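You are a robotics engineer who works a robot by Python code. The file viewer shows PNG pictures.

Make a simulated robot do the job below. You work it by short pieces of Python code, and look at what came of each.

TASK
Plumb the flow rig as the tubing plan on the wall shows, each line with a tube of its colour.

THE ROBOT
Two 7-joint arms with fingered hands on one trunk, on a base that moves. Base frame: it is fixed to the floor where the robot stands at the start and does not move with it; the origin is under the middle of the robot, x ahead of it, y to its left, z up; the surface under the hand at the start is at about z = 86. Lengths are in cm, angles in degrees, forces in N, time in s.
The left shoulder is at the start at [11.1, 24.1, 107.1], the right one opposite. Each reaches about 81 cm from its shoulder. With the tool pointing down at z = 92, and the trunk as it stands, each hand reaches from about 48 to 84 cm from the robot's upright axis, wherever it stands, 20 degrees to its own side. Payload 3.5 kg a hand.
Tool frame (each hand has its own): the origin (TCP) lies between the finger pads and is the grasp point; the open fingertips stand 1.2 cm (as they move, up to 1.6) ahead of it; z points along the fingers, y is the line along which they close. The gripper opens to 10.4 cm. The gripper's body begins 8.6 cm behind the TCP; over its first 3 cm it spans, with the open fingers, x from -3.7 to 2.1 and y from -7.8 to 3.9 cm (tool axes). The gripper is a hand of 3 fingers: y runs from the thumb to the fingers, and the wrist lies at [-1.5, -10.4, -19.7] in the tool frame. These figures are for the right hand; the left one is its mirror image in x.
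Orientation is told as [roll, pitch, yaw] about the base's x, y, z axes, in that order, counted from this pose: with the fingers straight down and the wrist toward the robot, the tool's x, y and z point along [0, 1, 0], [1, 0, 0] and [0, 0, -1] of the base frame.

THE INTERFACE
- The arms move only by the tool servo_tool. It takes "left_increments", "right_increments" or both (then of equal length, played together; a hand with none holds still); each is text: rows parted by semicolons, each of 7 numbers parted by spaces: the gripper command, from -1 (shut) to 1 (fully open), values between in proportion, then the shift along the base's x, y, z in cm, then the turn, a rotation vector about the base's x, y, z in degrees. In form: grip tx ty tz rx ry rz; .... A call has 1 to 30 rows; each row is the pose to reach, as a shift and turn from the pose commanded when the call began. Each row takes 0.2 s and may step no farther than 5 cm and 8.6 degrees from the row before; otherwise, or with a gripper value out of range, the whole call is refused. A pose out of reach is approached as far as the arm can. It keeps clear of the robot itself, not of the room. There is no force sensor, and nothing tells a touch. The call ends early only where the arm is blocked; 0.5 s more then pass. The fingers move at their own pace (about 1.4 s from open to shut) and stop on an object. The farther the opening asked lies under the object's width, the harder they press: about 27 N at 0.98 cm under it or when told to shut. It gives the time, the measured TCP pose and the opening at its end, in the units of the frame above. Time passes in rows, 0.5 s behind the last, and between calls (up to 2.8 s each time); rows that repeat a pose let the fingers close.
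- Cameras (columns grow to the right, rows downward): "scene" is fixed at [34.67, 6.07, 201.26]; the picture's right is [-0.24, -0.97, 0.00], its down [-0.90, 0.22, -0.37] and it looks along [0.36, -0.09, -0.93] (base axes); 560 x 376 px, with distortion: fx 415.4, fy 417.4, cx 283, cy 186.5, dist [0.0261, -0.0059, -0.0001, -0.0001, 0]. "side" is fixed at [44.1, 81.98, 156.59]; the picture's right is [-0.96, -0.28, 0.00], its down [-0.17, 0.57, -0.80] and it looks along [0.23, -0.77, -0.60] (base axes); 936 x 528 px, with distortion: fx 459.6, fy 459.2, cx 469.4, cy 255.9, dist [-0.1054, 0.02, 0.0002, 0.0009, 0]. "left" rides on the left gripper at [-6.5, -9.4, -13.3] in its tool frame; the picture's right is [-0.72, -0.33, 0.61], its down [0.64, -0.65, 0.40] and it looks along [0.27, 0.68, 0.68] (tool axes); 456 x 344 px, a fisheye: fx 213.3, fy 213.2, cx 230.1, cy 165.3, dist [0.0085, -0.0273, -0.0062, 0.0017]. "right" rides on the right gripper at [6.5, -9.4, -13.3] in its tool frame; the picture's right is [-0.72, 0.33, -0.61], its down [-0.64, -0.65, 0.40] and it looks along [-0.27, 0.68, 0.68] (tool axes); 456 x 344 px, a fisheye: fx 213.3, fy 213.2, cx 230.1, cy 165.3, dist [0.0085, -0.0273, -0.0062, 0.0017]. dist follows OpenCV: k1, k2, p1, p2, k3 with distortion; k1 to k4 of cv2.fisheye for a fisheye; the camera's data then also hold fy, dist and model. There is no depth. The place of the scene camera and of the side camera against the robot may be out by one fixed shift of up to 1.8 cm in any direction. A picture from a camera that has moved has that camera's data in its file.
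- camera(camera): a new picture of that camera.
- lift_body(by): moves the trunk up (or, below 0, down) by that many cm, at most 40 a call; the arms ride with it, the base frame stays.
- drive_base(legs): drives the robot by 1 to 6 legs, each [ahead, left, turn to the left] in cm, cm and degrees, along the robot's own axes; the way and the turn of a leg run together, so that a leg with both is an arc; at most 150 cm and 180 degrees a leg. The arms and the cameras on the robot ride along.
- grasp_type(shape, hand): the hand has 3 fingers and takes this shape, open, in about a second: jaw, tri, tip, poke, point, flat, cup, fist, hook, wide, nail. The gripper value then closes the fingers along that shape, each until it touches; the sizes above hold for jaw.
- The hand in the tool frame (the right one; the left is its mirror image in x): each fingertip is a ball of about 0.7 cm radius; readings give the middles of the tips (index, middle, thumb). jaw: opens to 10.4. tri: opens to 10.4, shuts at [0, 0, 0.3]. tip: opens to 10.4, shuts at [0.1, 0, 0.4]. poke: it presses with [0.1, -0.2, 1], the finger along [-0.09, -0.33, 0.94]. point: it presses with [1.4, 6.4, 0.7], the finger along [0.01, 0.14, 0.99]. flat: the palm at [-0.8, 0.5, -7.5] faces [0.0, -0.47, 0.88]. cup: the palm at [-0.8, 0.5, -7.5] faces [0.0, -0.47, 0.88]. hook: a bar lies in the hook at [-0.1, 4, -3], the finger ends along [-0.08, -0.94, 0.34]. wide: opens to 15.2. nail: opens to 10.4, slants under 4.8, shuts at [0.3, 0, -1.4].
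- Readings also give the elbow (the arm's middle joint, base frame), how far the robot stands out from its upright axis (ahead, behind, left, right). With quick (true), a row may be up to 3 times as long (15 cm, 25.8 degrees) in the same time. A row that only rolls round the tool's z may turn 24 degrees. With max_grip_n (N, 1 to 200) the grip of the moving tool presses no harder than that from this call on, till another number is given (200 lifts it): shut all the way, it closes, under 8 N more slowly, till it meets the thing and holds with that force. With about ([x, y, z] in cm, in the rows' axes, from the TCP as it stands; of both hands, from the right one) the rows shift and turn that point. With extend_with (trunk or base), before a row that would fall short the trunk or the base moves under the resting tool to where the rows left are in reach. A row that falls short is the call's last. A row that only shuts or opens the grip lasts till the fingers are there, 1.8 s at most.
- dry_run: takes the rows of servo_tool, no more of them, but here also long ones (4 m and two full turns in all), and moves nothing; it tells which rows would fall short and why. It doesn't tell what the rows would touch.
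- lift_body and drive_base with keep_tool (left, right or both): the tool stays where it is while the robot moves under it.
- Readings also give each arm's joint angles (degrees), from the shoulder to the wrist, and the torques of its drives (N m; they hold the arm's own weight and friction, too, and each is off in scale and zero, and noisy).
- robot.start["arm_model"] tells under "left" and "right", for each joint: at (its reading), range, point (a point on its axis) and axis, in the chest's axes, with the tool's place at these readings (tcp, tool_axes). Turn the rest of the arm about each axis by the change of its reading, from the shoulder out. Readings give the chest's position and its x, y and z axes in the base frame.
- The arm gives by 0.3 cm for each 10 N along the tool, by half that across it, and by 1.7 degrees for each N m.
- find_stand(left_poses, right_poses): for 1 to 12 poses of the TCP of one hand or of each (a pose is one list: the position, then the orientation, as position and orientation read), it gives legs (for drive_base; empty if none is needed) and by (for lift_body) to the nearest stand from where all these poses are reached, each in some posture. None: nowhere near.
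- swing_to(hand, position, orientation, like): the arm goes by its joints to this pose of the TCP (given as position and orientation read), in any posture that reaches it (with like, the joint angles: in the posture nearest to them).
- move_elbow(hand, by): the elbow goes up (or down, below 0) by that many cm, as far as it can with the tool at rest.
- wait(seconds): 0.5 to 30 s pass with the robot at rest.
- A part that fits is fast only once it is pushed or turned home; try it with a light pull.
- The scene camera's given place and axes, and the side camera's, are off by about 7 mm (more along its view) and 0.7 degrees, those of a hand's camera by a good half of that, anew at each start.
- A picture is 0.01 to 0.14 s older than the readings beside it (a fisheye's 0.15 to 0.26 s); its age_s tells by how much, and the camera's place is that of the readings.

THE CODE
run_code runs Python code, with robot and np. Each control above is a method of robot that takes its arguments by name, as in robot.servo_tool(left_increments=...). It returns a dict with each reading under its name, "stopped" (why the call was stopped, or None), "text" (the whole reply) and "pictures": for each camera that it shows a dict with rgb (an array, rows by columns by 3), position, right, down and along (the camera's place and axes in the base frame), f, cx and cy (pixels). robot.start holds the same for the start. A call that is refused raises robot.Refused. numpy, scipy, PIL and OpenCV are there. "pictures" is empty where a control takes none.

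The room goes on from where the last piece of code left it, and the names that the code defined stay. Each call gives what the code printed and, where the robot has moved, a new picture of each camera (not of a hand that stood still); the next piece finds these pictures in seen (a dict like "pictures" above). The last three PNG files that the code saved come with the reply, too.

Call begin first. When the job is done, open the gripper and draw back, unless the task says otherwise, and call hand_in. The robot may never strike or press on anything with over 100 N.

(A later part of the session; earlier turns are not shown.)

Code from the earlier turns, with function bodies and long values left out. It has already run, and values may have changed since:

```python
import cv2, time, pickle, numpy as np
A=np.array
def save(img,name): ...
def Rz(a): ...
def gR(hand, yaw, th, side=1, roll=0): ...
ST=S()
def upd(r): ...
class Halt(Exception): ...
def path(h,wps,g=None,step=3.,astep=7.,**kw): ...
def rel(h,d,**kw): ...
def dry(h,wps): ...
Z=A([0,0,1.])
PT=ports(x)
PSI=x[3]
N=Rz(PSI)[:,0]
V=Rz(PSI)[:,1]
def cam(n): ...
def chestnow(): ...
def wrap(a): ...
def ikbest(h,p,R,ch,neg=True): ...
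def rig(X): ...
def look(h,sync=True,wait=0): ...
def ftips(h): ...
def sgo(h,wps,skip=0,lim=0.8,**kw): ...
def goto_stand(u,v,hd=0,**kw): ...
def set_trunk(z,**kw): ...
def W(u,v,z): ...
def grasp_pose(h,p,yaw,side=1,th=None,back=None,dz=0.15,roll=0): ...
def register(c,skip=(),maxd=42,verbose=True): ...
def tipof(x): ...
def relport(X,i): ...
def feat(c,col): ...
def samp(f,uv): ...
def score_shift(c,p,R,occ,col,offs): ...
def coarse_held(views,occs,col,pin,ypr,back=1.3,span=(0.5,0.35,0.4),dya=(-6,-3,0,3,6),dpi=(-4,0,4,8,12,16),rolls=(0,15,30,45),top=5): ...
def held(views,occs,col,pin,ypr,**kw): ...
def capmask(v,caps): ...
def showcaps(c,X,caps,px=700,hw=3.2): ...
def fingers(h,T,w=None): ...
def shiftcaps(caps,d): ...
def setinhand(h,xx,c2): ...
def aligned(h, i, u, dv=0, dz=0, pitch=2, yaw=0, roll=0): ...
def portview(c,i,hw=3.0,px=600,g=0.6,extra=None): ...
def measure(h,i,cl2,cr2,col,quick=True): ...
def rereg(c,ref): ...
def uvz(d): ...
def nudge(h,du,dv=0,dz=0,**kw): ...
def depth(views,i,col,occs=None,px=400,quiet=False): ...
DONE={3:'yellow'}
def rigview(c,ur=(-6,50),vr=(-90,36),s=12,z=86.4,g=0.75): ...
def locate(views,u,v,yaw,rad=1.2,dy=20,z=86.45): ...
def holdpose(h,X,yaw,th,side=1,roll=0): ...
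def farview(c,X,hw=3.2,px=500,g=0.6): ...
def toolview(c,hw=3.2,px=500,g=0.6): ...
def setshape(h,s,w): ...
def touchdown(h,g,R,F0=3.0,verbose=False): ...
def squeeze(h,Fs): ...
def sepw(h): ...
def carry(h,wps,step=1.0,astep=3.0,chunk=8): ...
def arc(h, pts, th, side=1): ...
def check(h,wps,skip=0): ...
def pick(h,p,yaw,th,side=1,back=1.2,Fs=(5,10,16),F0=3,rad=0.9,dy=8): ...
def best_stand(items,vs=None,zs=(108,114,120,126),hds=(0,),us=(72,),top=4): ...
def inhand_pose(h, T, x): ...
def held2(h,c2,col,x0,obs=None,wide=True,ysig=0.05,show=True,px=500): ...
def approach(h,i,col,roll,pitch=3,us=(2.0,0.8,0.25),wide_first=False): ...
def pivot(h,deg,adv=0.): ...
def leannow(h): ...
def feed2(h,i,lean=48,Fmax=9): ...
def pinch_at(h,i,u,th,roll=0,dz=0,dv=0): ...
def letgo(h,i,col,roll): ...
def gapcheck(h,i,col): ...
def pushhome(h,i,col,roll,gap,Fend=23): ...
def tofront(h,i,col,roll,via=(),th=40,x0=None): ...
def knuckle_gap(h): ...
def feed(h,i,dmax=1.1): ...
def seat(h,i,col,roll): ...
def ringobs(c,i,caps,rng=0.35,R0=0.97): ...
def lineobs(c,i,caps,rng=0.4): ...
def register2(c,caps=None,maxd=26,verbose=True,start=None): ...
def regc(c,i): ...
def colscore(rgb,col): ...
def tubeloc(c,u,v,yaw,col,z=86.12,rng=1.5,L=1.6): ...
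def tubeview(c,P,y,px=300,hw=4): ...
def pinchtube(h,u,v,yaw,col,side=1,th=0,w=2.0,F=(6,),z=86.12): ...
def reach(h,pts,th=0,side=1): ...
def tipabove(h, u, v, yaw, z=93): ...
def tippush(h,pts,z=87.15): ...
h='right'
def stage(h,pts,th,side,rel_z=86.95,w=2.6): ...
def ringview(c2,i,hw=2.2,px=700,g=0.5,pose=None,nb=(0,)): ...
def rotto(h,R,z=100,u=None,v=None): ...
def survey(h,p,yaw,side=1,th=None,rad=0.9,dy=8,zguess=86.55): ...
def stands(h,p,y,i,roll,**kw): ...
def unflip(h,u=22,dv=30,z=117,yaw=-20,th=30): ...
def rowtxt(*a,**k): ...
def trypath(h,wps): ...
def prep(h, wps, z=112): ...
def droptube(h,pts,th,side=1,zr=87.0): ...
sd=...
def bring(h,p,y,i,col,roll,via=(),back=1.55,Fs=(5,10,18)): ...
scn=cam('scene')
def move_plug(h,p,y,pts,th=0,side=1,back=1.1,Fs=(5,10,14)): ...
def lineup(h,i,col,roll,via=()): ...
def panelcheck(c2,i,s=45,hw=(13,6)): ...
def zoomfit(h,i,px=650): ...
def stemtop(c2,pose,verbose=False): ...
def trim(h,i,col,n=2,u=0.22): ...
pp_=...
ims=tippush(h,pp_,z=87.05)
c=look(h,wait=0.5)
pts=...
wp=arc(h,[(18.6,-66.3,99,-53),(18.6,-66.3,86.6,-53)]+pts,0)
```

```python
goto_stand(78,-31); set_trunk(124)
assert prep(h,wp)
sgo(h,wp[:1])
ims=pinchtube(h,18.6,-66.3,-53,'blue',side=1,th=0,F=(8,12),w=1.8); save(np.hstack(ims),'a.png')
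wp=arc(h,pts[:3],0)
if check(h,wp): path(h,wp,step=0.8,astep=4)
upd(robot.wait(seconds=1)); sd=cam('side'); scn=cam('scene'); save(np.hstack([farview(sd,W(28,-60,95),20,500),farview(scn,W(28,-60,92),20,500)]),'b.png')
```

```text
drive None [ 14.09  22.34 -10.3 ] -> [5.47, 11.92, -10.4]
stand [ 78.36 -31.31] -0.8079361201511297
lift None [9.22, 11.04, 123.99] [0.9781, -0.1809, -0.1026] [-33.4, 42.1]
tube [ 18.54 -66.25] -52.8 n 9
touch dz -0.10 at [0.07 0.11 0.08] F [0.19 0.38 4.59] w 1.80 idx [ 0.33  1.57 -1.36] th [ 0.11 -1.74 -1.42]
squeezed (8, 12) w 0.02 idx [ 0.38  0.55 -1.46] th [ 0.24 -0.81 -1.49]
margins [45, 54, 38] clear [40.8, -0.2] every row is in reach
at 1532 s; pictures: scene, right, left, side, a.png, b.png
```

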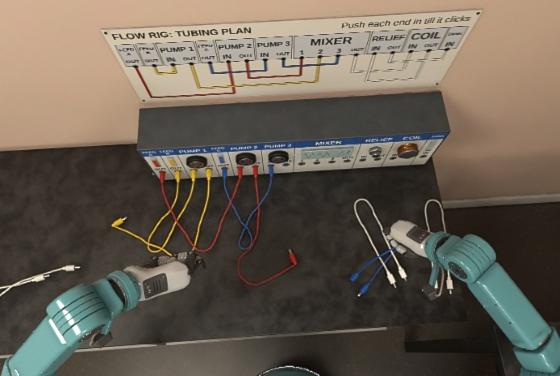

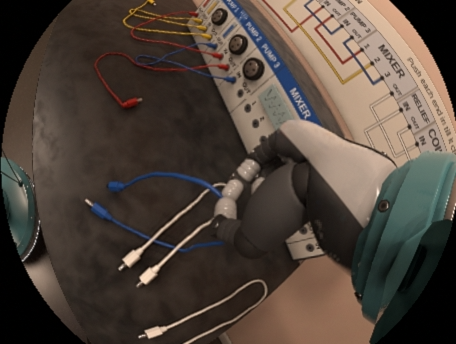

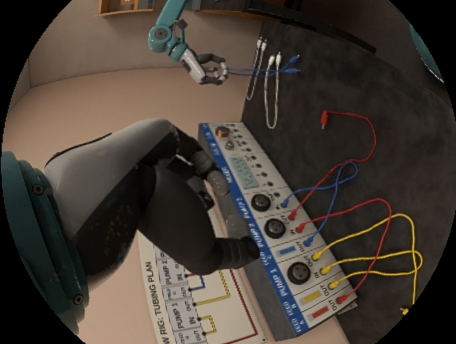

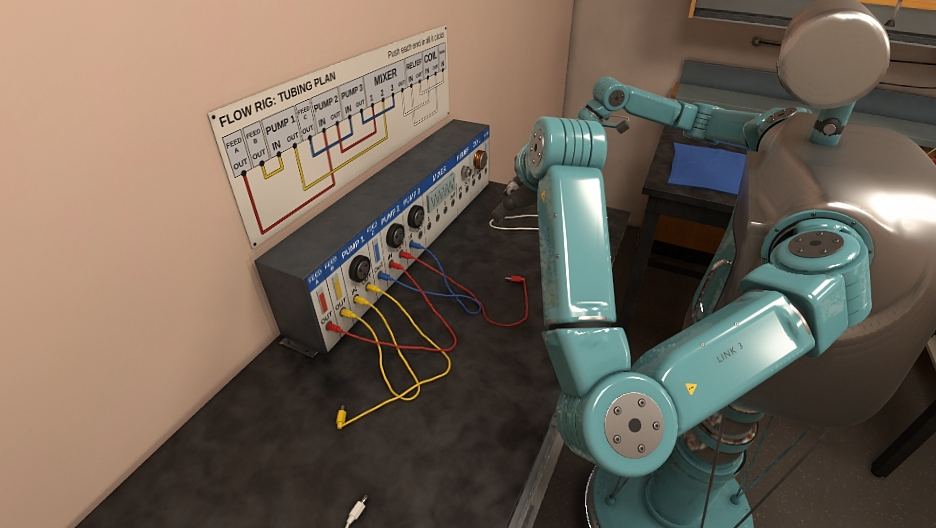

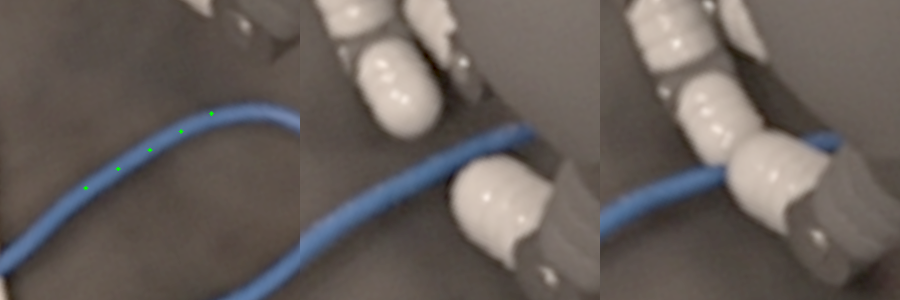

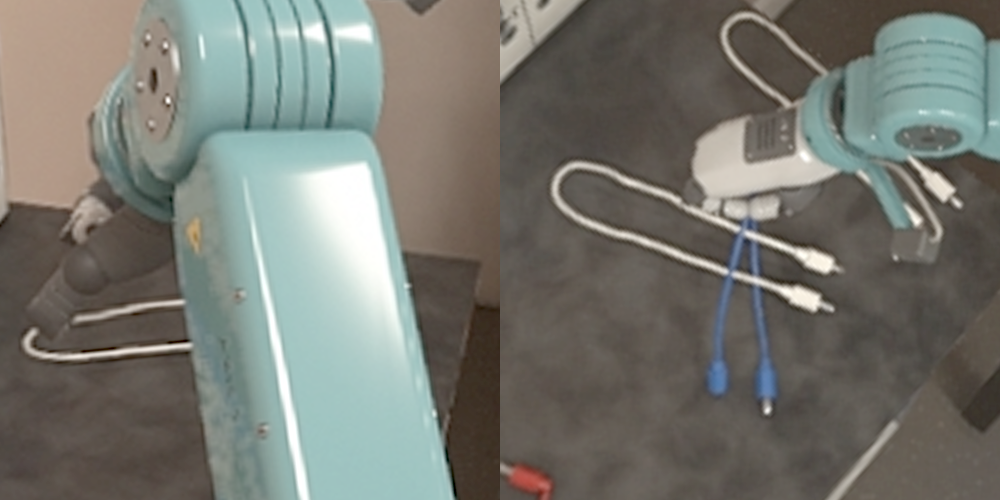

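```python
wp=arc(h,[(30,-60,110,-53),(31,-61,115,-53),(31,-61,120,-53)],0)
if check(h,wp): path(h,wp,step=0.6,astep=4)
upd(robot.wait(seconds=1.5)); cl=cam('left'); scn=cam('scene'); save(np.hstack([farview(cl,W(28,-60,100),24,500),farview(scn,W(28,-60,92),22,500)]),'b.png')
```

```text
margins [34, 35, 39] clear [40.8, 18.2] every row is in reach
at 1541 s; pictures: scene, right, side, b.png
```

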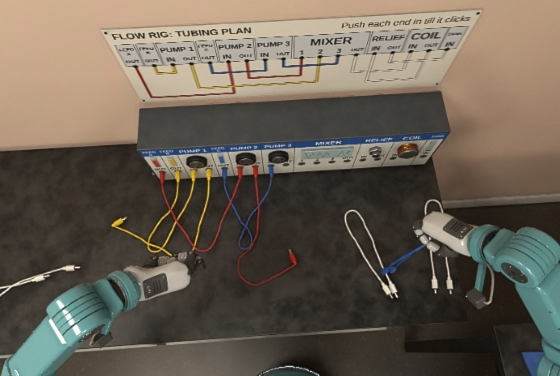

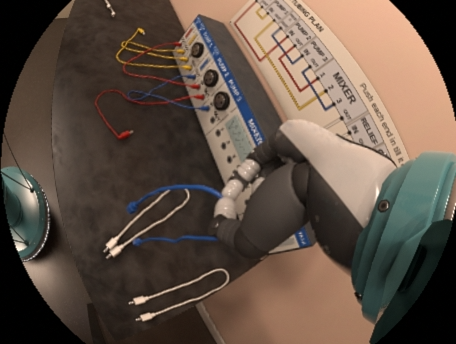

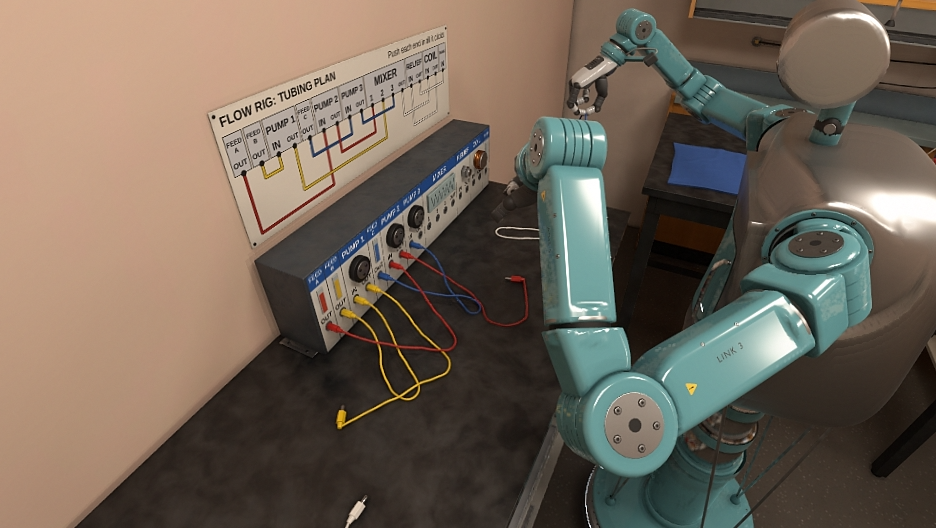

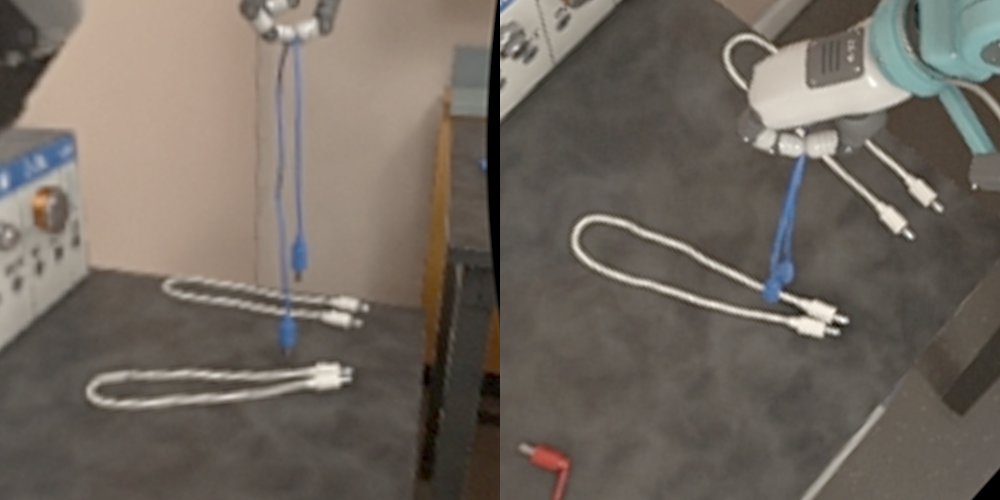

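```python
base=[(11,-46,118),(13,-46,115.5),(18,-46,113.5),(25,-46,109.5),(32,-46,102.5),(37,-46.5,95),(38.5,-47,88.5)]
for yw in (20,35,50):
    for th in (0,20,35):
        P_=[(*q,yw,th*min(1,(len(base)-1-k)/3)) for k,q in enumerate(base)]
        wp=arc(h,[(20,-50,120,-10,th*0.5)]+P_,0); ch=chestnow()
        print(yw,th,[round(float(ikbest(h,*t,ch,neg=False)[1])) for t in wp],dry(h,wp)['text'][:60])
print(ST.r['right_joint angles'])
```

```text
20 0 [31, -99, -99, -99, 34, 45, 46, 48] right hand would fall short: row 3, 4, 5 (row 3: the arm is 
20 20 [46, -99, -99, 33, 52, 46, 41, 48] right hand would fall short: row 4, 5 (row 4: the arm is str
20 35 [47, 1, 27, 53, 49, 38, 37, 48] every row is in reach
right fingertips at the last pose, as 
35 0 [31, -99, -99, -99, 24, 38, 45, 49] right hand would fall short: row 3, 4, 5, 6, 7 (row 3: the a
35 20 [46, -99, -99, 8, 43, 48, 48, 49] right hand would fall short: row 4, 5, 6 (row 4: the arm is 
35 35 [47, -99, -99, 37, 54, 47, 44, 49] right hand would fall short: row 4, 5 (row 4: the arm is str
50 0 [31, -99, -99, -99, 11, 32, 39, 42] right hand would fall short: row 3, 4, 5, 6, 7 (row 3: the a
50 20 [46, -99, -99, -99, 32, 41, 43, 42] right hand would fall short: row 4, 5, 6, 7 (row 4: the arm 
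50 35 [47, -99, -99, 10, 42, 46, 45, 42] right hand would fall short: row 4, 5, 6, 7 (row 4: the arm 
[79.8, 59.7, -39.0, 105.3, 88.8, -90.7, 3.8]
at 1541 s; pictures: scene, side
```

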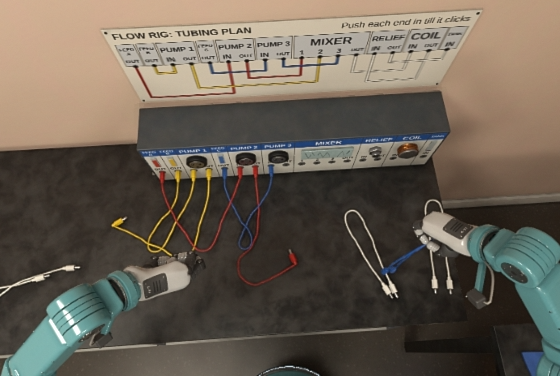

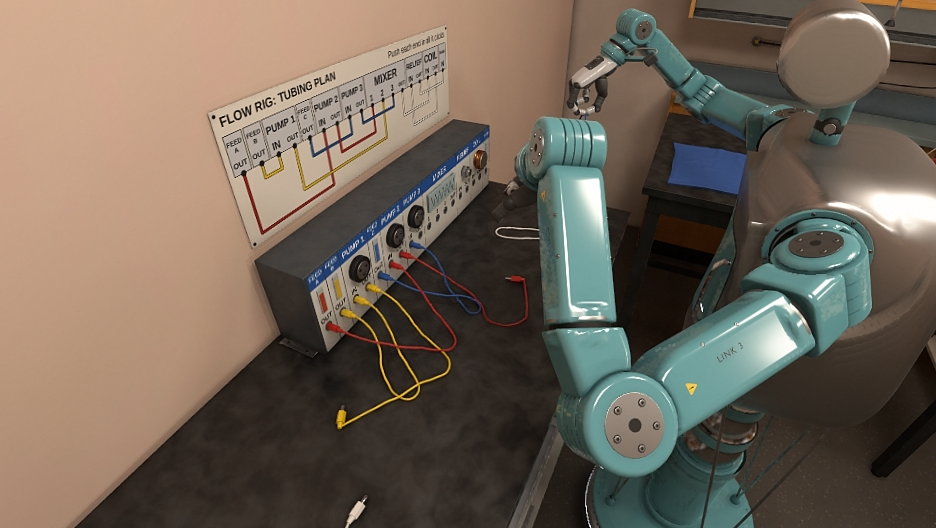

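```python
P_=[(20,-49,120,-35,8),(14,-42,119,-20,15),(15,-42,115.5,-20,15),(18,-43,111,0,15),(21,-44.5,107.5,25,15),(28,-45.5,103.5,45,8),(34,-46,97,50,0),(38,-46.5,88.5,50,0)]
c=droptube(h,P_,0)
sgo(h,[(W(27,-50,104),gR(h,PSI-20,10))]); c=look(h,wait=0.5); save(rigview(c,(0,45),(-68,-16),16),'b.png')
```

```text
margins [51, 34, 43, 45, 37, 31, 34, 42] clear [24.9, 0.1] every row is in reach
at 1570 s; pictures: scene, right, side, b.png
```

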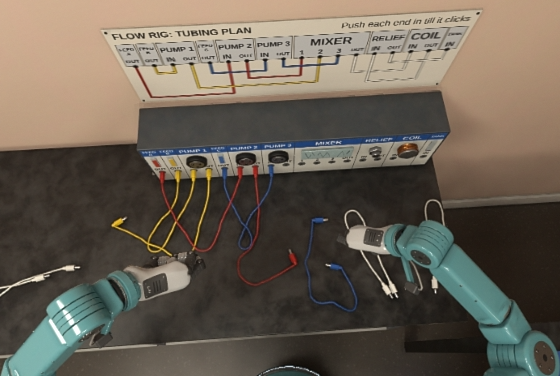

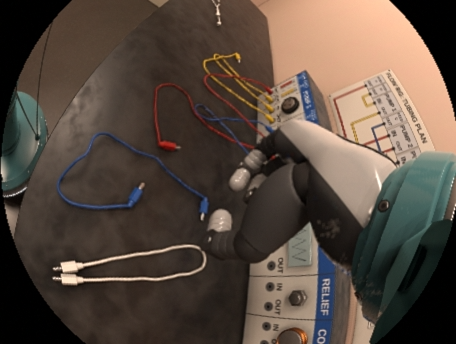

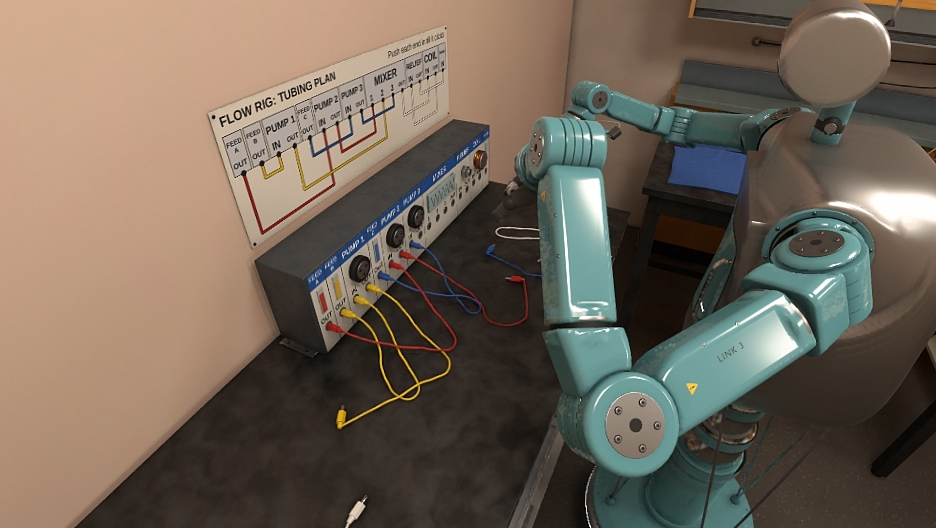

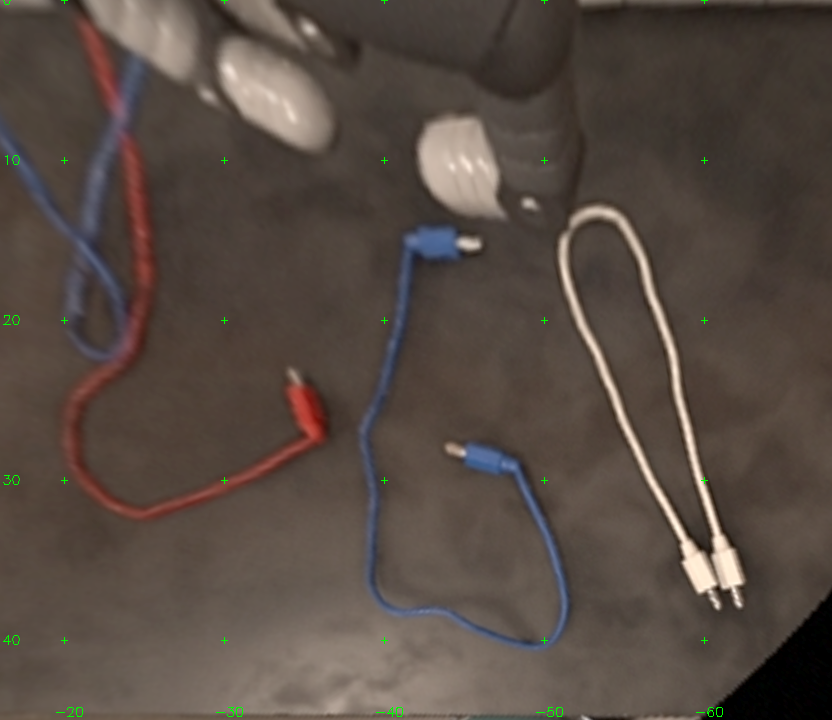

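```python
p,y=locate([c],15.2,-44.6,-91)
b=stands(h,p,y,8,9,vs=range(-35,0,5),zs=(114,118,124),us=(72,),top=5)
```

```text
plug [ 15.23 -44.51] -91.5 [6.42, 64.5, 69.4]
now [9, -99, -99, 18]
[(27, 72, -10, 0, 114), (26, 72, -15, 0, 118), (25, 72, -5, 0, 114), (25, 72, -15, 0, 114), (24, 72, -20, 0, 118)]
at 1570 s; pictures: none, as the robot has not moved
```

```python
src='''
def lineup(h,i,col,roll,via=()):
    ims=tofront(h,i,col,roll,via=via); save(np.hstack(ims),'a.png')
    ims+=approach(h,i,col,roll,pitch=3); ims.append(trim(h,i,col))
    save(np.hstack(ims),'a.png'); print('knuckle %.2f lean %.0f'%(knuckle_gap(h),leannow(h)),ST.r[h+'_joint angles'])
def grab(h,p,y,rest=(),back=1.55,Fs=(5,10,18)):
    setshape(h,'nail',2.4); g,R=grasp_pose(h,p,y,1,42,back)
    wps=[(g+11*Z,R),(g,R)]+list(rest)
    if ikbest(h,*wps[0],chestnow(),neg=False)[1]<5: wps[0]=(g+6*Z,R)
    if not prep(h,wps): raise Halt()
    p0,Rn=ST.cmd[h]; sgo(h,[(A([p0[0],p0[1],max(p0[2],wps[0][0][2])]),Rn),wps[0]])
    pp,yy,ims=pick(h,p,y,42,1,back=back,Fs=Fs); rel(h,[0,0,3],step=0.6)
    save(np.hstack(ims),'b.png')
def bring(h,p,y,i,col,roll,via=(),back=1.55,Fs=(5,10,18)):
    grab(h,p,y,list(via)+[holdpose(h,PT[i]-7.5*N,PSI,40,1,roll),holdpose(h,PT[i]-2.5*N,PSI,32,1,roll),holdpose(h,PT[i]-2.5*N,PSI,46,1,roll)],back,Fs)
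    lineup(h,i,col,roll,via)
'''
open('lib52.py','w').write(src); exec(src)
sgo(h,[(W(27,-55,110),gR(h,PSI-40,20))]); set_trunk(117); goto_stand(72,-15)
bring(h,p,y,8,'blue',9,via=[holdpose(h,W(14,-42,91),PSI-50,42,1,0),holdpose(h,W(11,-38,92),PSI-10,41,1,5)])
```

```text
lift None [10.98, 10.83, 117.01] [0.9712, -0.1796, -0.1568] [-26.5, 48.9]
drive None [  5.48  11.95 -10.4 ] -> [14.79, 27.01, -9.7]
stand [ 71.68 -14.88] -0.10793612015112863
survey [  65.51  -11.83   86.51 -101.21    0.2 ] moved [-0.   -0.22 -0.04] inl 152 180
touch dz -0.20 at [0.16 0.06 0.09] F [-0.49 -0.81  5.18] w 2.52 idx [ 0.2   1.94 -1.39] th [ 0.26 -2.03 -1.47]
squeezed (5, 10, 18) w 0.78 idx [ 0.35  1.04 -1.38] th [ 0.16 -1.29 -1.66]
margins [31, 48, 53] clear [29.5, 1.7] every row is in reach

inhand [ 1.39 -0.19  0.09  1.71 30.53 17.9 ] scores [13.  12.9 12.3 11.6 11.1] inl 29 41 tip(tool) [-2.28 -0.1  -0.06] sd [0.06 0.04 0.06]
w 0.88 idx [ 0.36  0.99 -1.41] th [ 0.32 -1.3  -1.52] tip [ 4.52 -0.1   0.82] ports 4
 u 2.0 tip [ 2.05 -0.02 -0.3 ] ports 4 shift [-0.15 -0.07 -0.09] x [ 1.38 -0.18  0.04  0.07 33.04 22.75]
 u 0.8 tip [0.85 0.01 0.04] ports 4 shift [-0.01 -0.06  0.04] x [ 1.39 -0.18  0.05  0.61 31.8  25.36]
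 u 0.25 tip [ 0.26 -0.    0.12] ports 4 shift [-0.03 -0.02  0.12] x [ 1.38 -0.18  0.04  0.13 30.56 24.48]
  fix tip [ 0.14  0.03 -0.02] ports 4
   stem edge [ 0.07  0.05 -0.01 -0.05] e [-0.05  0.5   0.87]
  trim tip [ 0.14  0.04 -0.  ]
knuckle 1.16 lean 35 [77.0, 34.2, -66.6, 55.6, 113.8, -47.8, -99.7]
at 1609 s; pictures: scene, right, left, side, b.png, a.png
```

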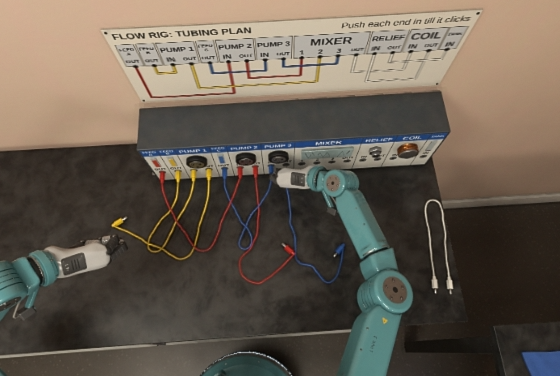

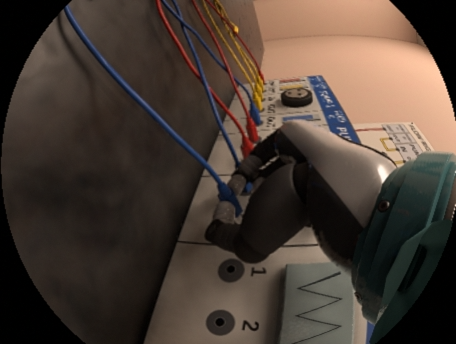

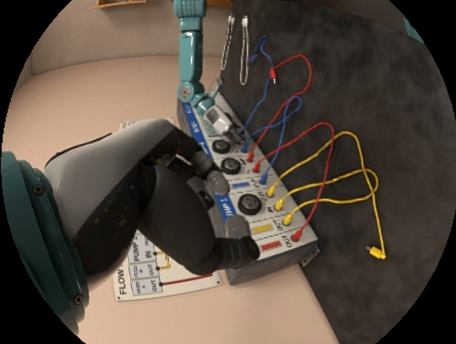

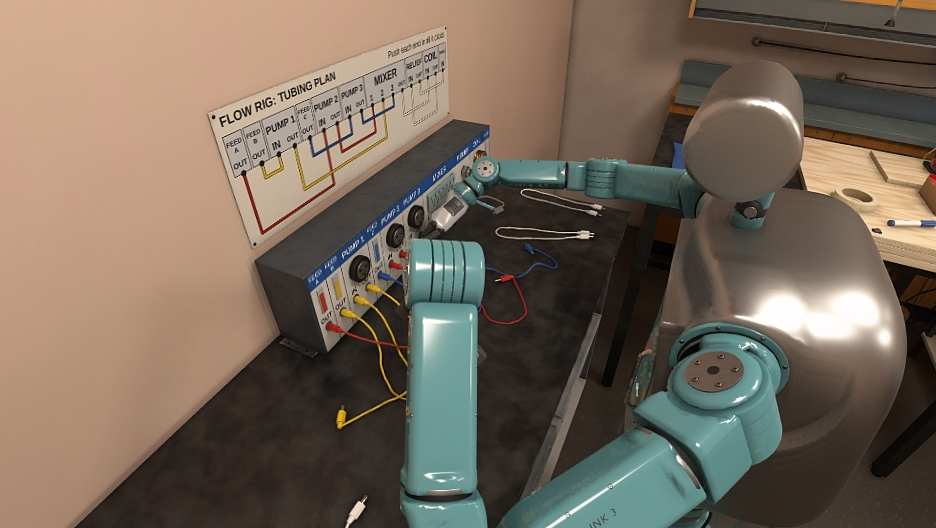

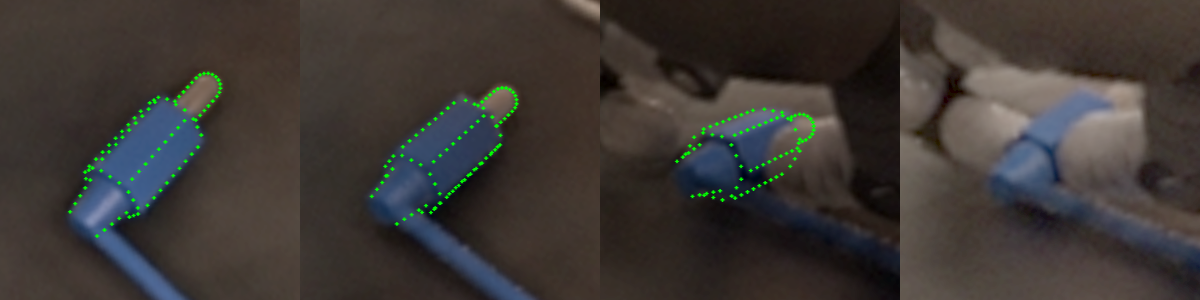

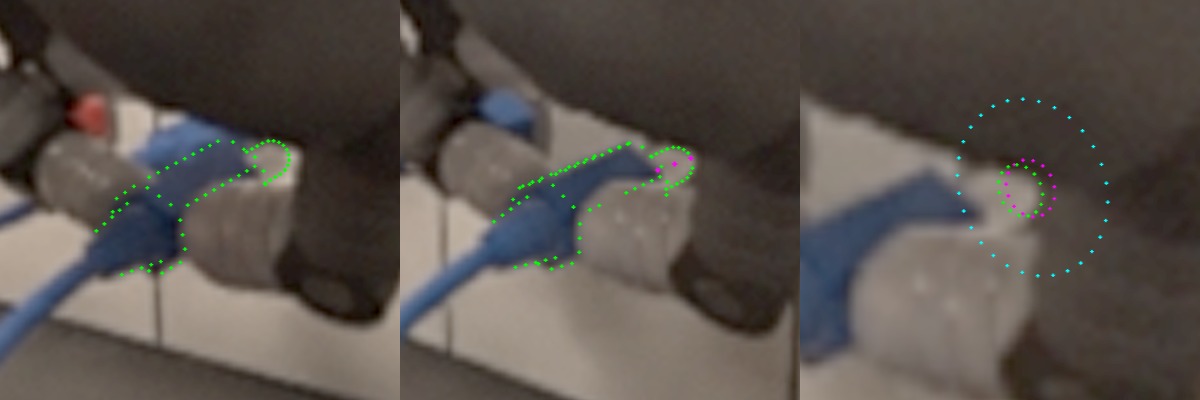

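```python
g=seat(h,8,'blue',9); print(g,DONE)
nudge(h,-6,0,5); sgo(h,[(W(16,-48,103),gR(h,PSI-10,15))]); c=look(h,wait=0.5); save(rigview(c,(0,45),(-68,-10),16),'b.png')
```

```text
feed [(-0.13, -0.1), (0.11, 0.7), (0.33, -0.1), (0.41, 4.0), (0.62, 5.9), (0.61, 6.8), (0.82, 9.0), (0.75, 8.9), (0.85, 13.7)] F [-13.74   0.59  -0.03] m [1.   0.17 0.24] lean 40 w 0.76 idx [ 0.59  0.92 -1.41] th [ 0.58 -1.37 -1.65] True
port 9 gap 0.92 roll 54 score 8 [0.92, 0.92, 1.0]
  push w 0.57 [(0.23, -0.6), (0.37, 0.1), (0.64, -0.1), (0.7, 0.2), (0.77, 5.4), (0.84, 8.6), (0.96, 7.6), (1.14, 11.5), (1.52, 9.5), (1.55, 13.8), (1.58, 17.0), (1.62, 21.4), (1.71, 25.8)] F [-25.82  -1.83   2.73] w 0.95 idx [ 0.35  0.87 -1.63] th [ 0.42 -1.19 -1.73]
port 9 gap -0.02 roll 42 score 13 [0.06, 0.04, 0.1]
-0.0200000000000001 {3: 'yellow', 2: 'yellow', 1: 'yellow', 0: 'red', 4: 'blue', 5: 'red', 6: 'red', 7: 'blue', 8: 'blue'}
at 1650 s; pictures: scene, right, side, a.png, b.png
```

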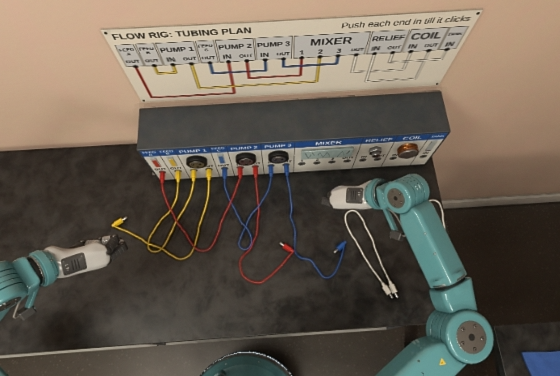

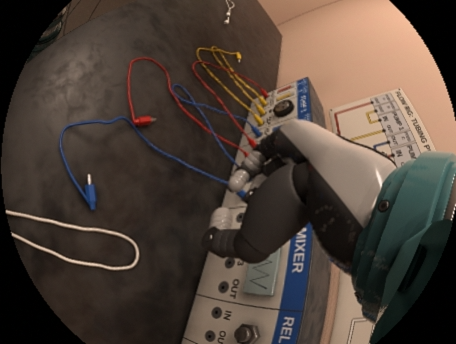

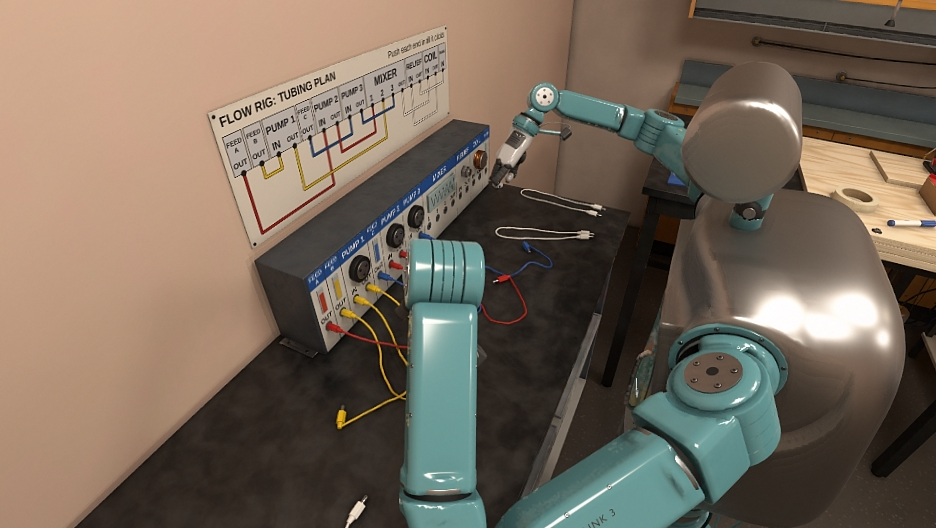

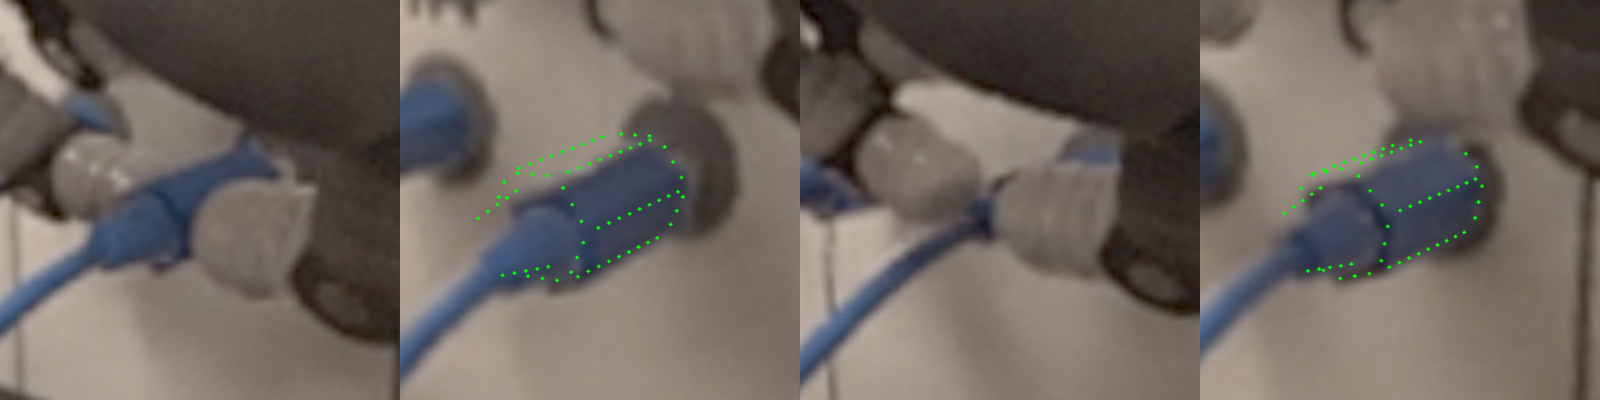

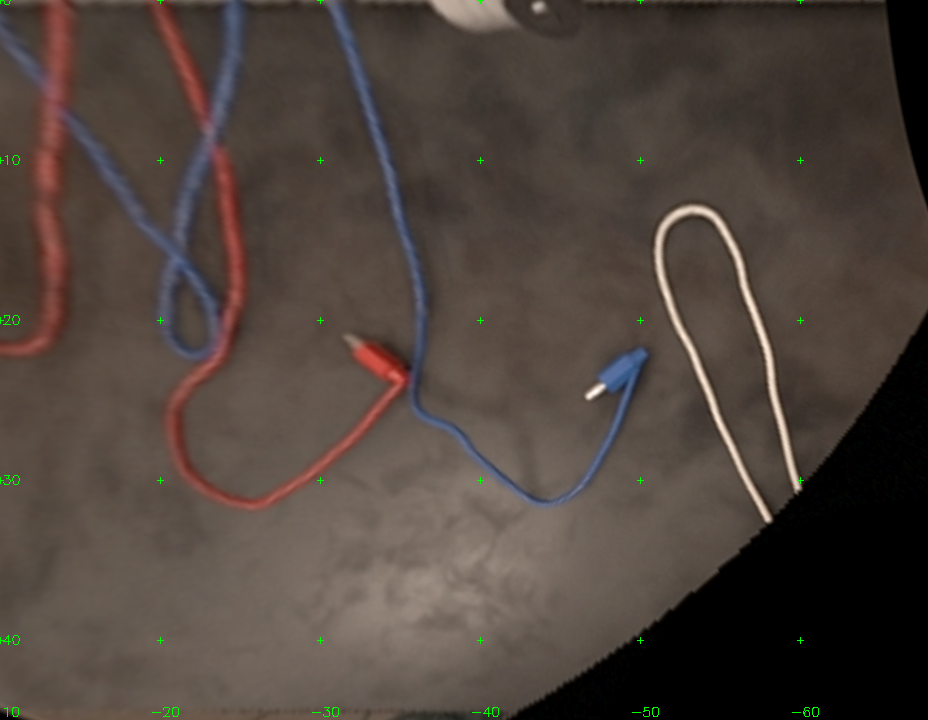

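```python
c=tipabove(h,18.6,-34.7,0)
P,yt=tubeloc(c,18.6,-36.2,0,'blue'); a=locate([c],21.7,-32.5,53)
vv=rig(P)[1]
ims=tippush(h,[(18.6,vv+1.55),(19.5,vv-2),(20.5,vv-5.5)],z=86.95); c=look(h,wait=0.5); save(np.hstack(ims),'a.png'); save(rigview(c,(8,40),(-58,-16),16),'b.png')
```

```text
tube [ 18.6  -36.41] -4.8 n 9
plug [ 21.96 -33.  ] 52.4 [5.81, 53.7, 74.9]
at 1670 s; pictures: scene, right, side, a.png, b.png
```

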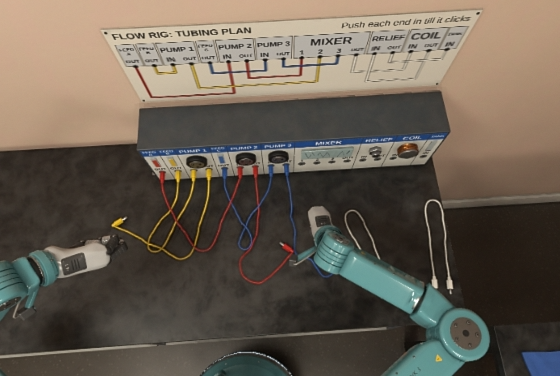

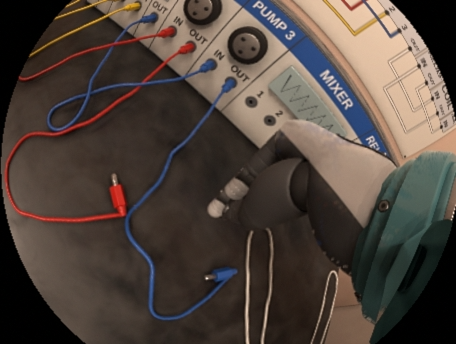

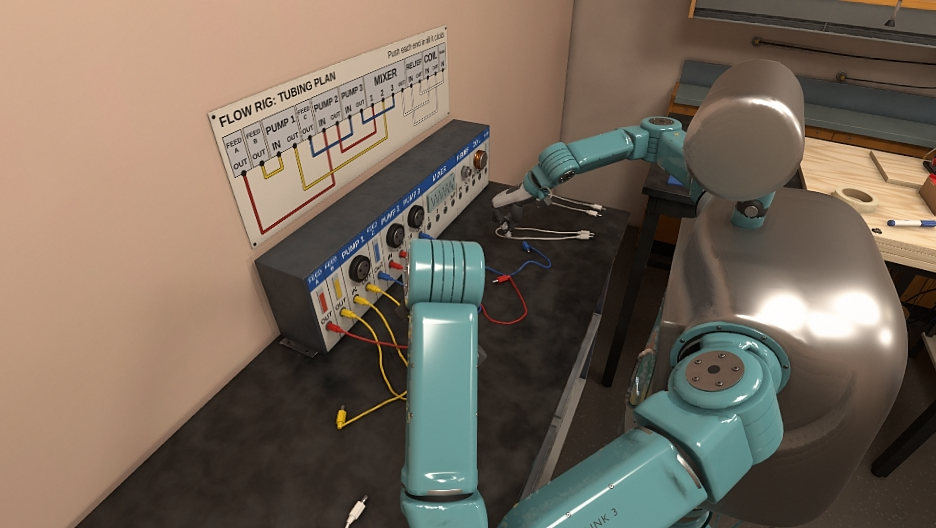

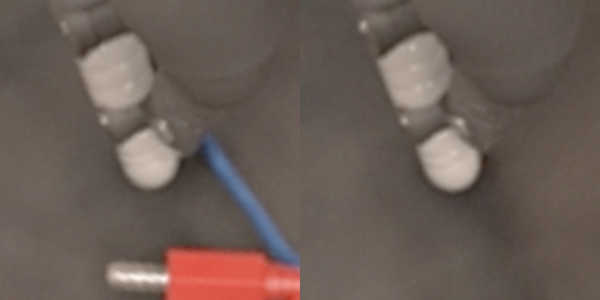

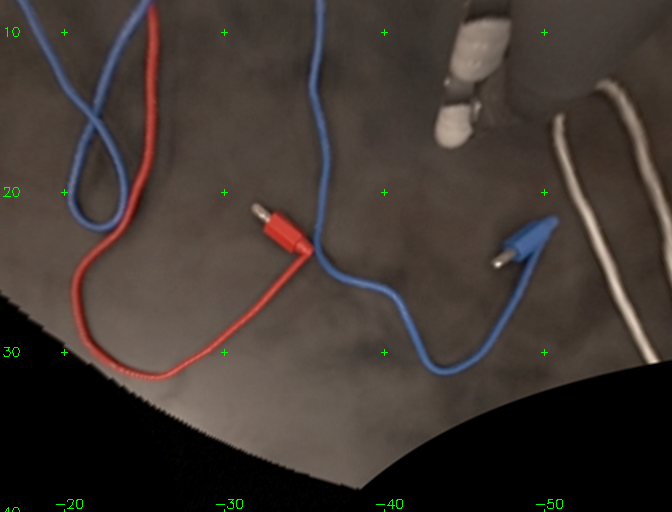

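```python
rel(h,Z*6); setshape(h,'nail',2.0); goto_stand(81,-19)
pts=[(28.2,-31.3,87.6,-45),(35,-24.5,87.6,-45),(37,-23.5,87.6,-40)]
wp=arc(h,[(28,-31.5,99,-45),(28,-31.5,86.6,-45)]+pts,0)
assert prep(h,wp); sgo(h,wp[:1])
ims=pinchtube(h,28,-31.4,-45,'red',side=1,th=0,F=(8,)); save(np.hstack(ims),'a.png')
c=droptube(h,pts,0)
sgo(h,[(W(27,-34,100),gR(h,PSI-25,15))]); c=look(h,wait=0.5); save(rigview(c,(8,44),(-58,-10),16),'b.png')
```

```text
drive None [14.79 27.02 -9.7 ] -> [5.29, 24.21, -9.6]
stand [ 80.58 -19.22] -0.00793612015112899
tube [ 27.88 -31.28] -48.1 n 9
touch dz -0.20 at [-0.1  -0.04  0.  ] F [0.02 0.11 3.34] w 2.06 idx [ 0.27  1.69 -1.37] th [ 0.24 -1.85 -1.49]
squeezed (8,) w 0.00 idx [ 0.41  0.46 -1.26] th [ 0.18 -0.83 -1.44]
margins [41, 27, 25] clear [25.0, -0.9] every row is in reach
at 1700 s; pictures: scene, right, left, side, a.png, b.png
```

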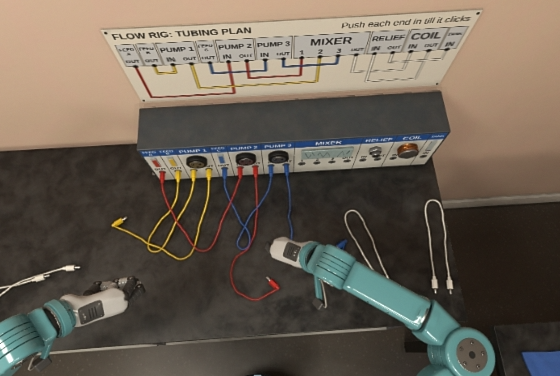

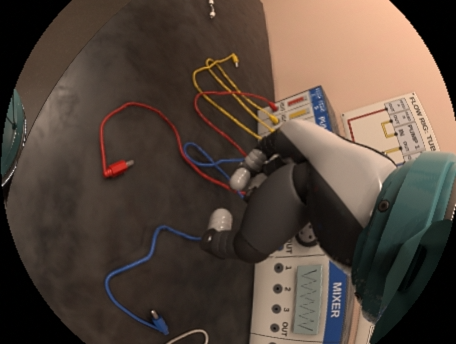

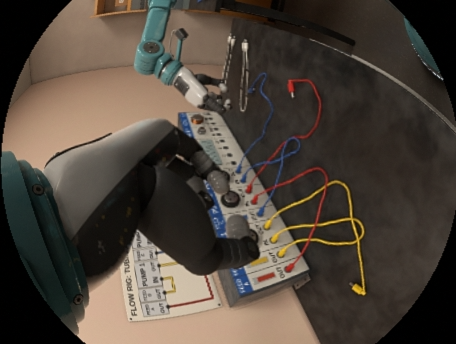

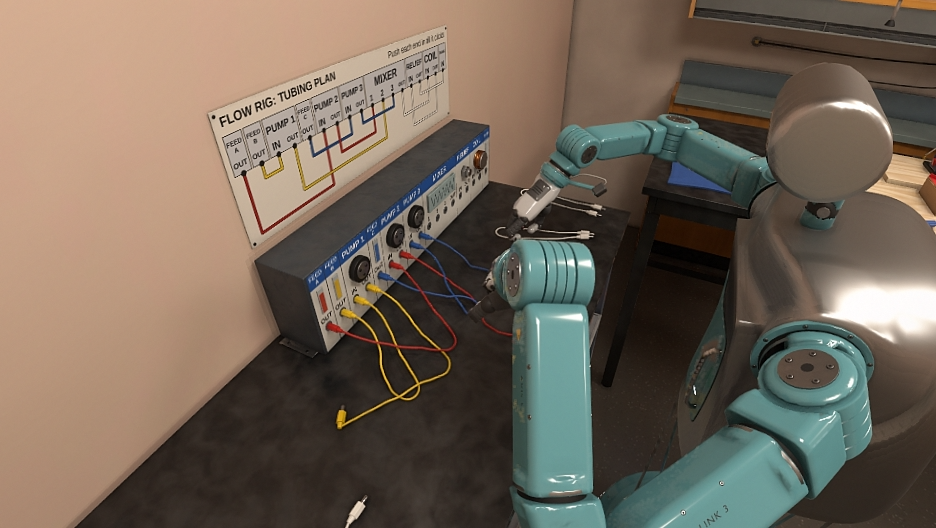

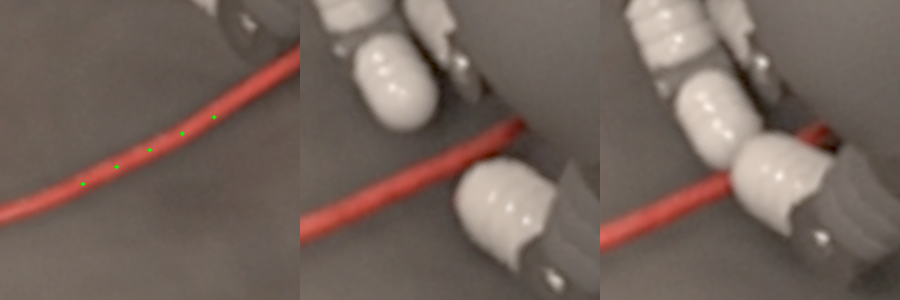

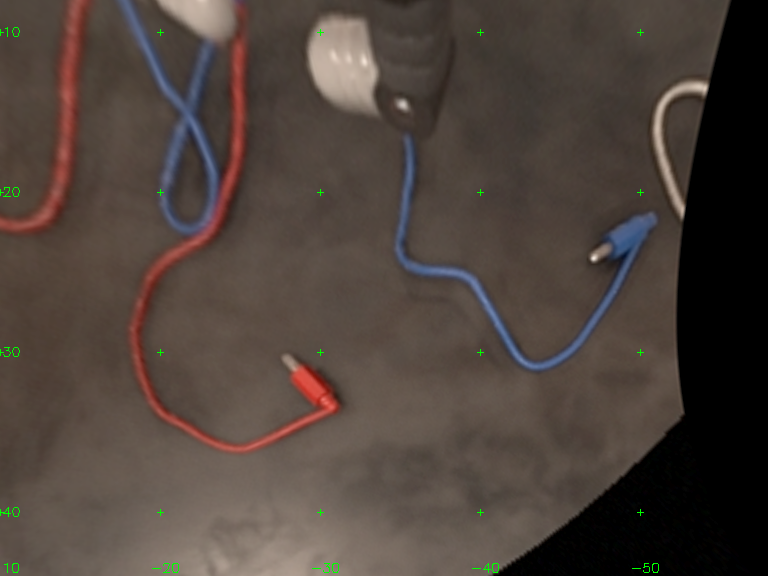

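```python
src='''
def swingplug(h,p,y,to,r=3.9):
    # push the stem round the tail till the plug's yaw (rel.) is about `to`; tool y stays along v
    y0=wrap(y-PSI); T=rig(p-3.2*Rz(y)[:,0])[:2]; sg=np.sign(wrap(to-y0)); d=wrap(to-y0)
    an=np.r_[y0-sg*24,np.linspace(y0-sg*12,y0+d-sg*14,max(3,int(abs(d)/18)+1))]; rr=np.r_[4.25,np.linspace(4.15,r-0.1,len(an)-1)]
    ball=[(T[0]-q*np.cos(np.radians(a)),T[1]+q*np.sin(np.radians(a))) for a,q in zip(an,rr)]
    return ball
'''
open('lib53.py','w').write(src); exec(src)
p,y=locate([c],31.2,-28.6,45)
c=tipabove(h,30.5,-27,90); p,y=locate([c],31.2,-28.6,45)
ball=swingplug(h,p,y,-5); print(np.round(ball,1))
ims=tippush(h,[(a,b+0.75) for a,b in ball],z=87.05); rel(h,-2*V); c=look(h,wait=0.5); save(np.hstack(ims),'a.png'); save(rigview(c,(16,44),(-46,-14),14),'b.png')
```

```text
plug [ 31.34 -28.8 ] 42.8 [5.35, 63.3, 69.2]
plug [ 31.41 -28.58] 43.6 [5.31, 66.4, 71.6]
[[ 32.1 -26.9]
 [ 31.4 -27.4]
 [ 30.4 -28.7]
 [ 30.  -30.2]]
at 1721 s; pictures: scene, right, side, a.png, b.png
```

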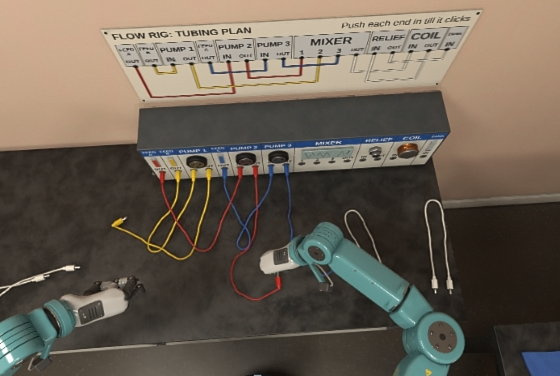

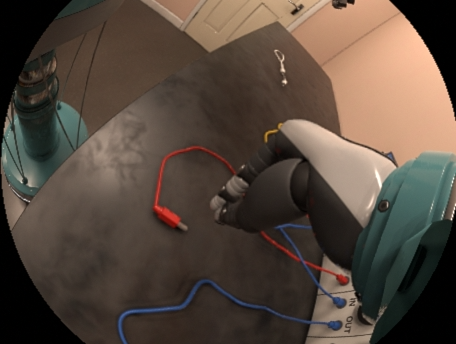

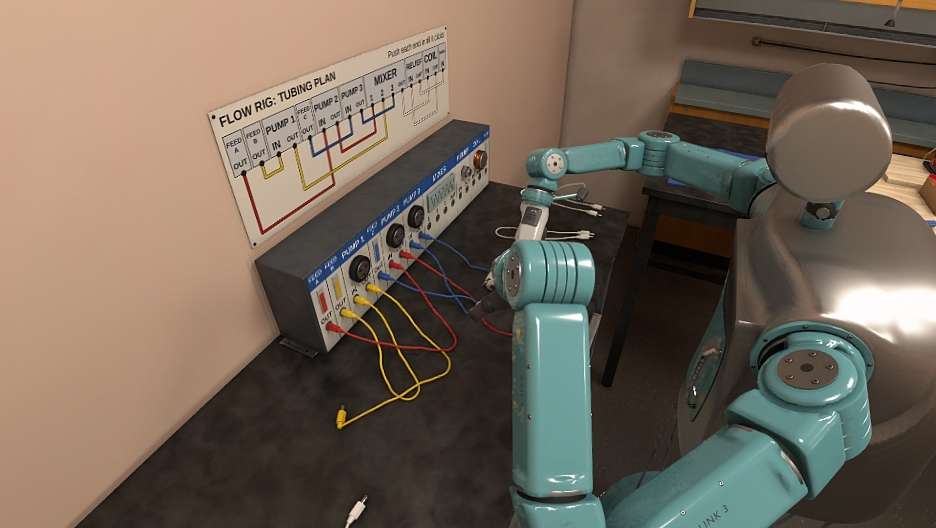

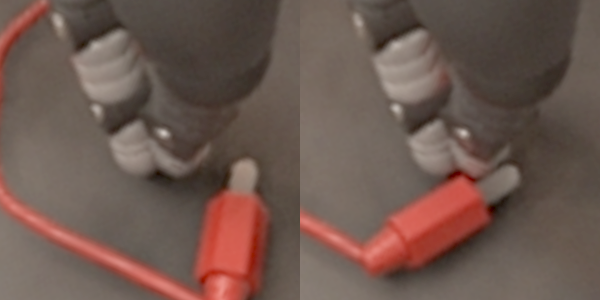

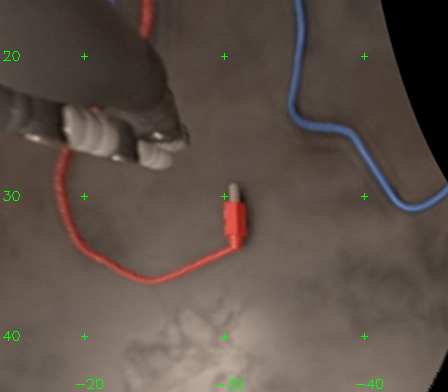

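```python
p,y=locate([c],30.5,-30.7,3)
rel(h,Z*4)
mid=[holdpose(h,W(26,-33,91),PSI-5,42,1,0),holdpose(h,W(19,-38,92),PSI-8,41,1,4)]
grab(h,p,y,mid)
assert check(h,mid); print(carry(h,mid))
goto_stand(72,-20,keep_tool='right'); print(ftips(h),ST.r['right_joint angles'],ST.r['right_elbow'])
lineup(h,9,'red',9)
```

```text
plug [ 30.6  -30.74] 2.0 [5.57, 63.8, 70.5]
survey [52.88  4.59 86.31 -7.83  0.3 ] moved [ 0.23  0.06 -0.24] inl 151 191
touch dz 0.30 at [0.02 0.16 0.49] F [-2.21 -1.81  3.95] w 2.46 idx [ 0.18  1.89 -1.4 ] th [ 0.23 -1.98 -1.53]
squeezed (5, 10, 18) w 0.87 idx [ 0.38  1.01 -1.4 ] th [ 0.22 -1.42 -1.53]
margins [28, 45] clear [29.3, 2.6] every row is in reach

True
drive None [ 5.26 24.2  -9.6 ] -> [13.33, 22.45, -9.7]
stand [ 72.36 -19.62] -0.10793612015112863
w 0.82 idx [ 0.29  0.95 -1.42] th [ 0.2  -1.47 -1.57] [75.0, 63.3, -81.0, 121.0, 51.3, -32.2, -23.7] [27.29, -30.38, 110.75]
margins [52] clear [33.1, 4.0] every row is in reach

inhand [ 1.28 -0.2  -0.16 -0.12 32.18 14.4 ] scores [19.6 17.4 16.7 16.3 15.2] inl 26 39 tip(tool) [-2.02 -0.21  0.16] sd [0.22 0.01 0.27]
w 0.83 idx [ 0.29  0.95 -1.42] th [ 0.13 -1.31 -1.52] tip [ 4.84 -0.43  0.32] ports 3
 u 2.0 tip [ 2.11  0.03 -0.18] ports 4 shift [-0.02 -0.06  0.12] x [ 1.06 -0.19 -0.24 -1.32 36.74 13.28]
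 u 0.8 tip [ 0.91 -0.02 -0.05] ports 4 shift [-0.04 -0.    0.06] x [ 1.05 -0.2  -0.23 -0.06 38.31 17.51]
 u 0.25 tip [0.09 0.03 0.12] ports 4 shift [-0.06 -0.18 -0.03] x [ 1.17 -0.2  -0.22 -0.12 36.14 17.53]
  fix tip [0.18 0.07 0.02] ports 4
  fix tip [ 0.24  0.04 -0.  ] ports 3
   stem edge [ 0.04  0.04 -0.04 -0.12] e [-0.09  0.46  0.88]
  trim tip [ 0.24  0.04 -0.  ]
knuckle 1.08 lean 41 [76.0, 36.4, -69.3, 59.7, 116.9, -40.5, -104.4]
at 1759 s; pictures: scene, right, left, side, b.png, a.png
```

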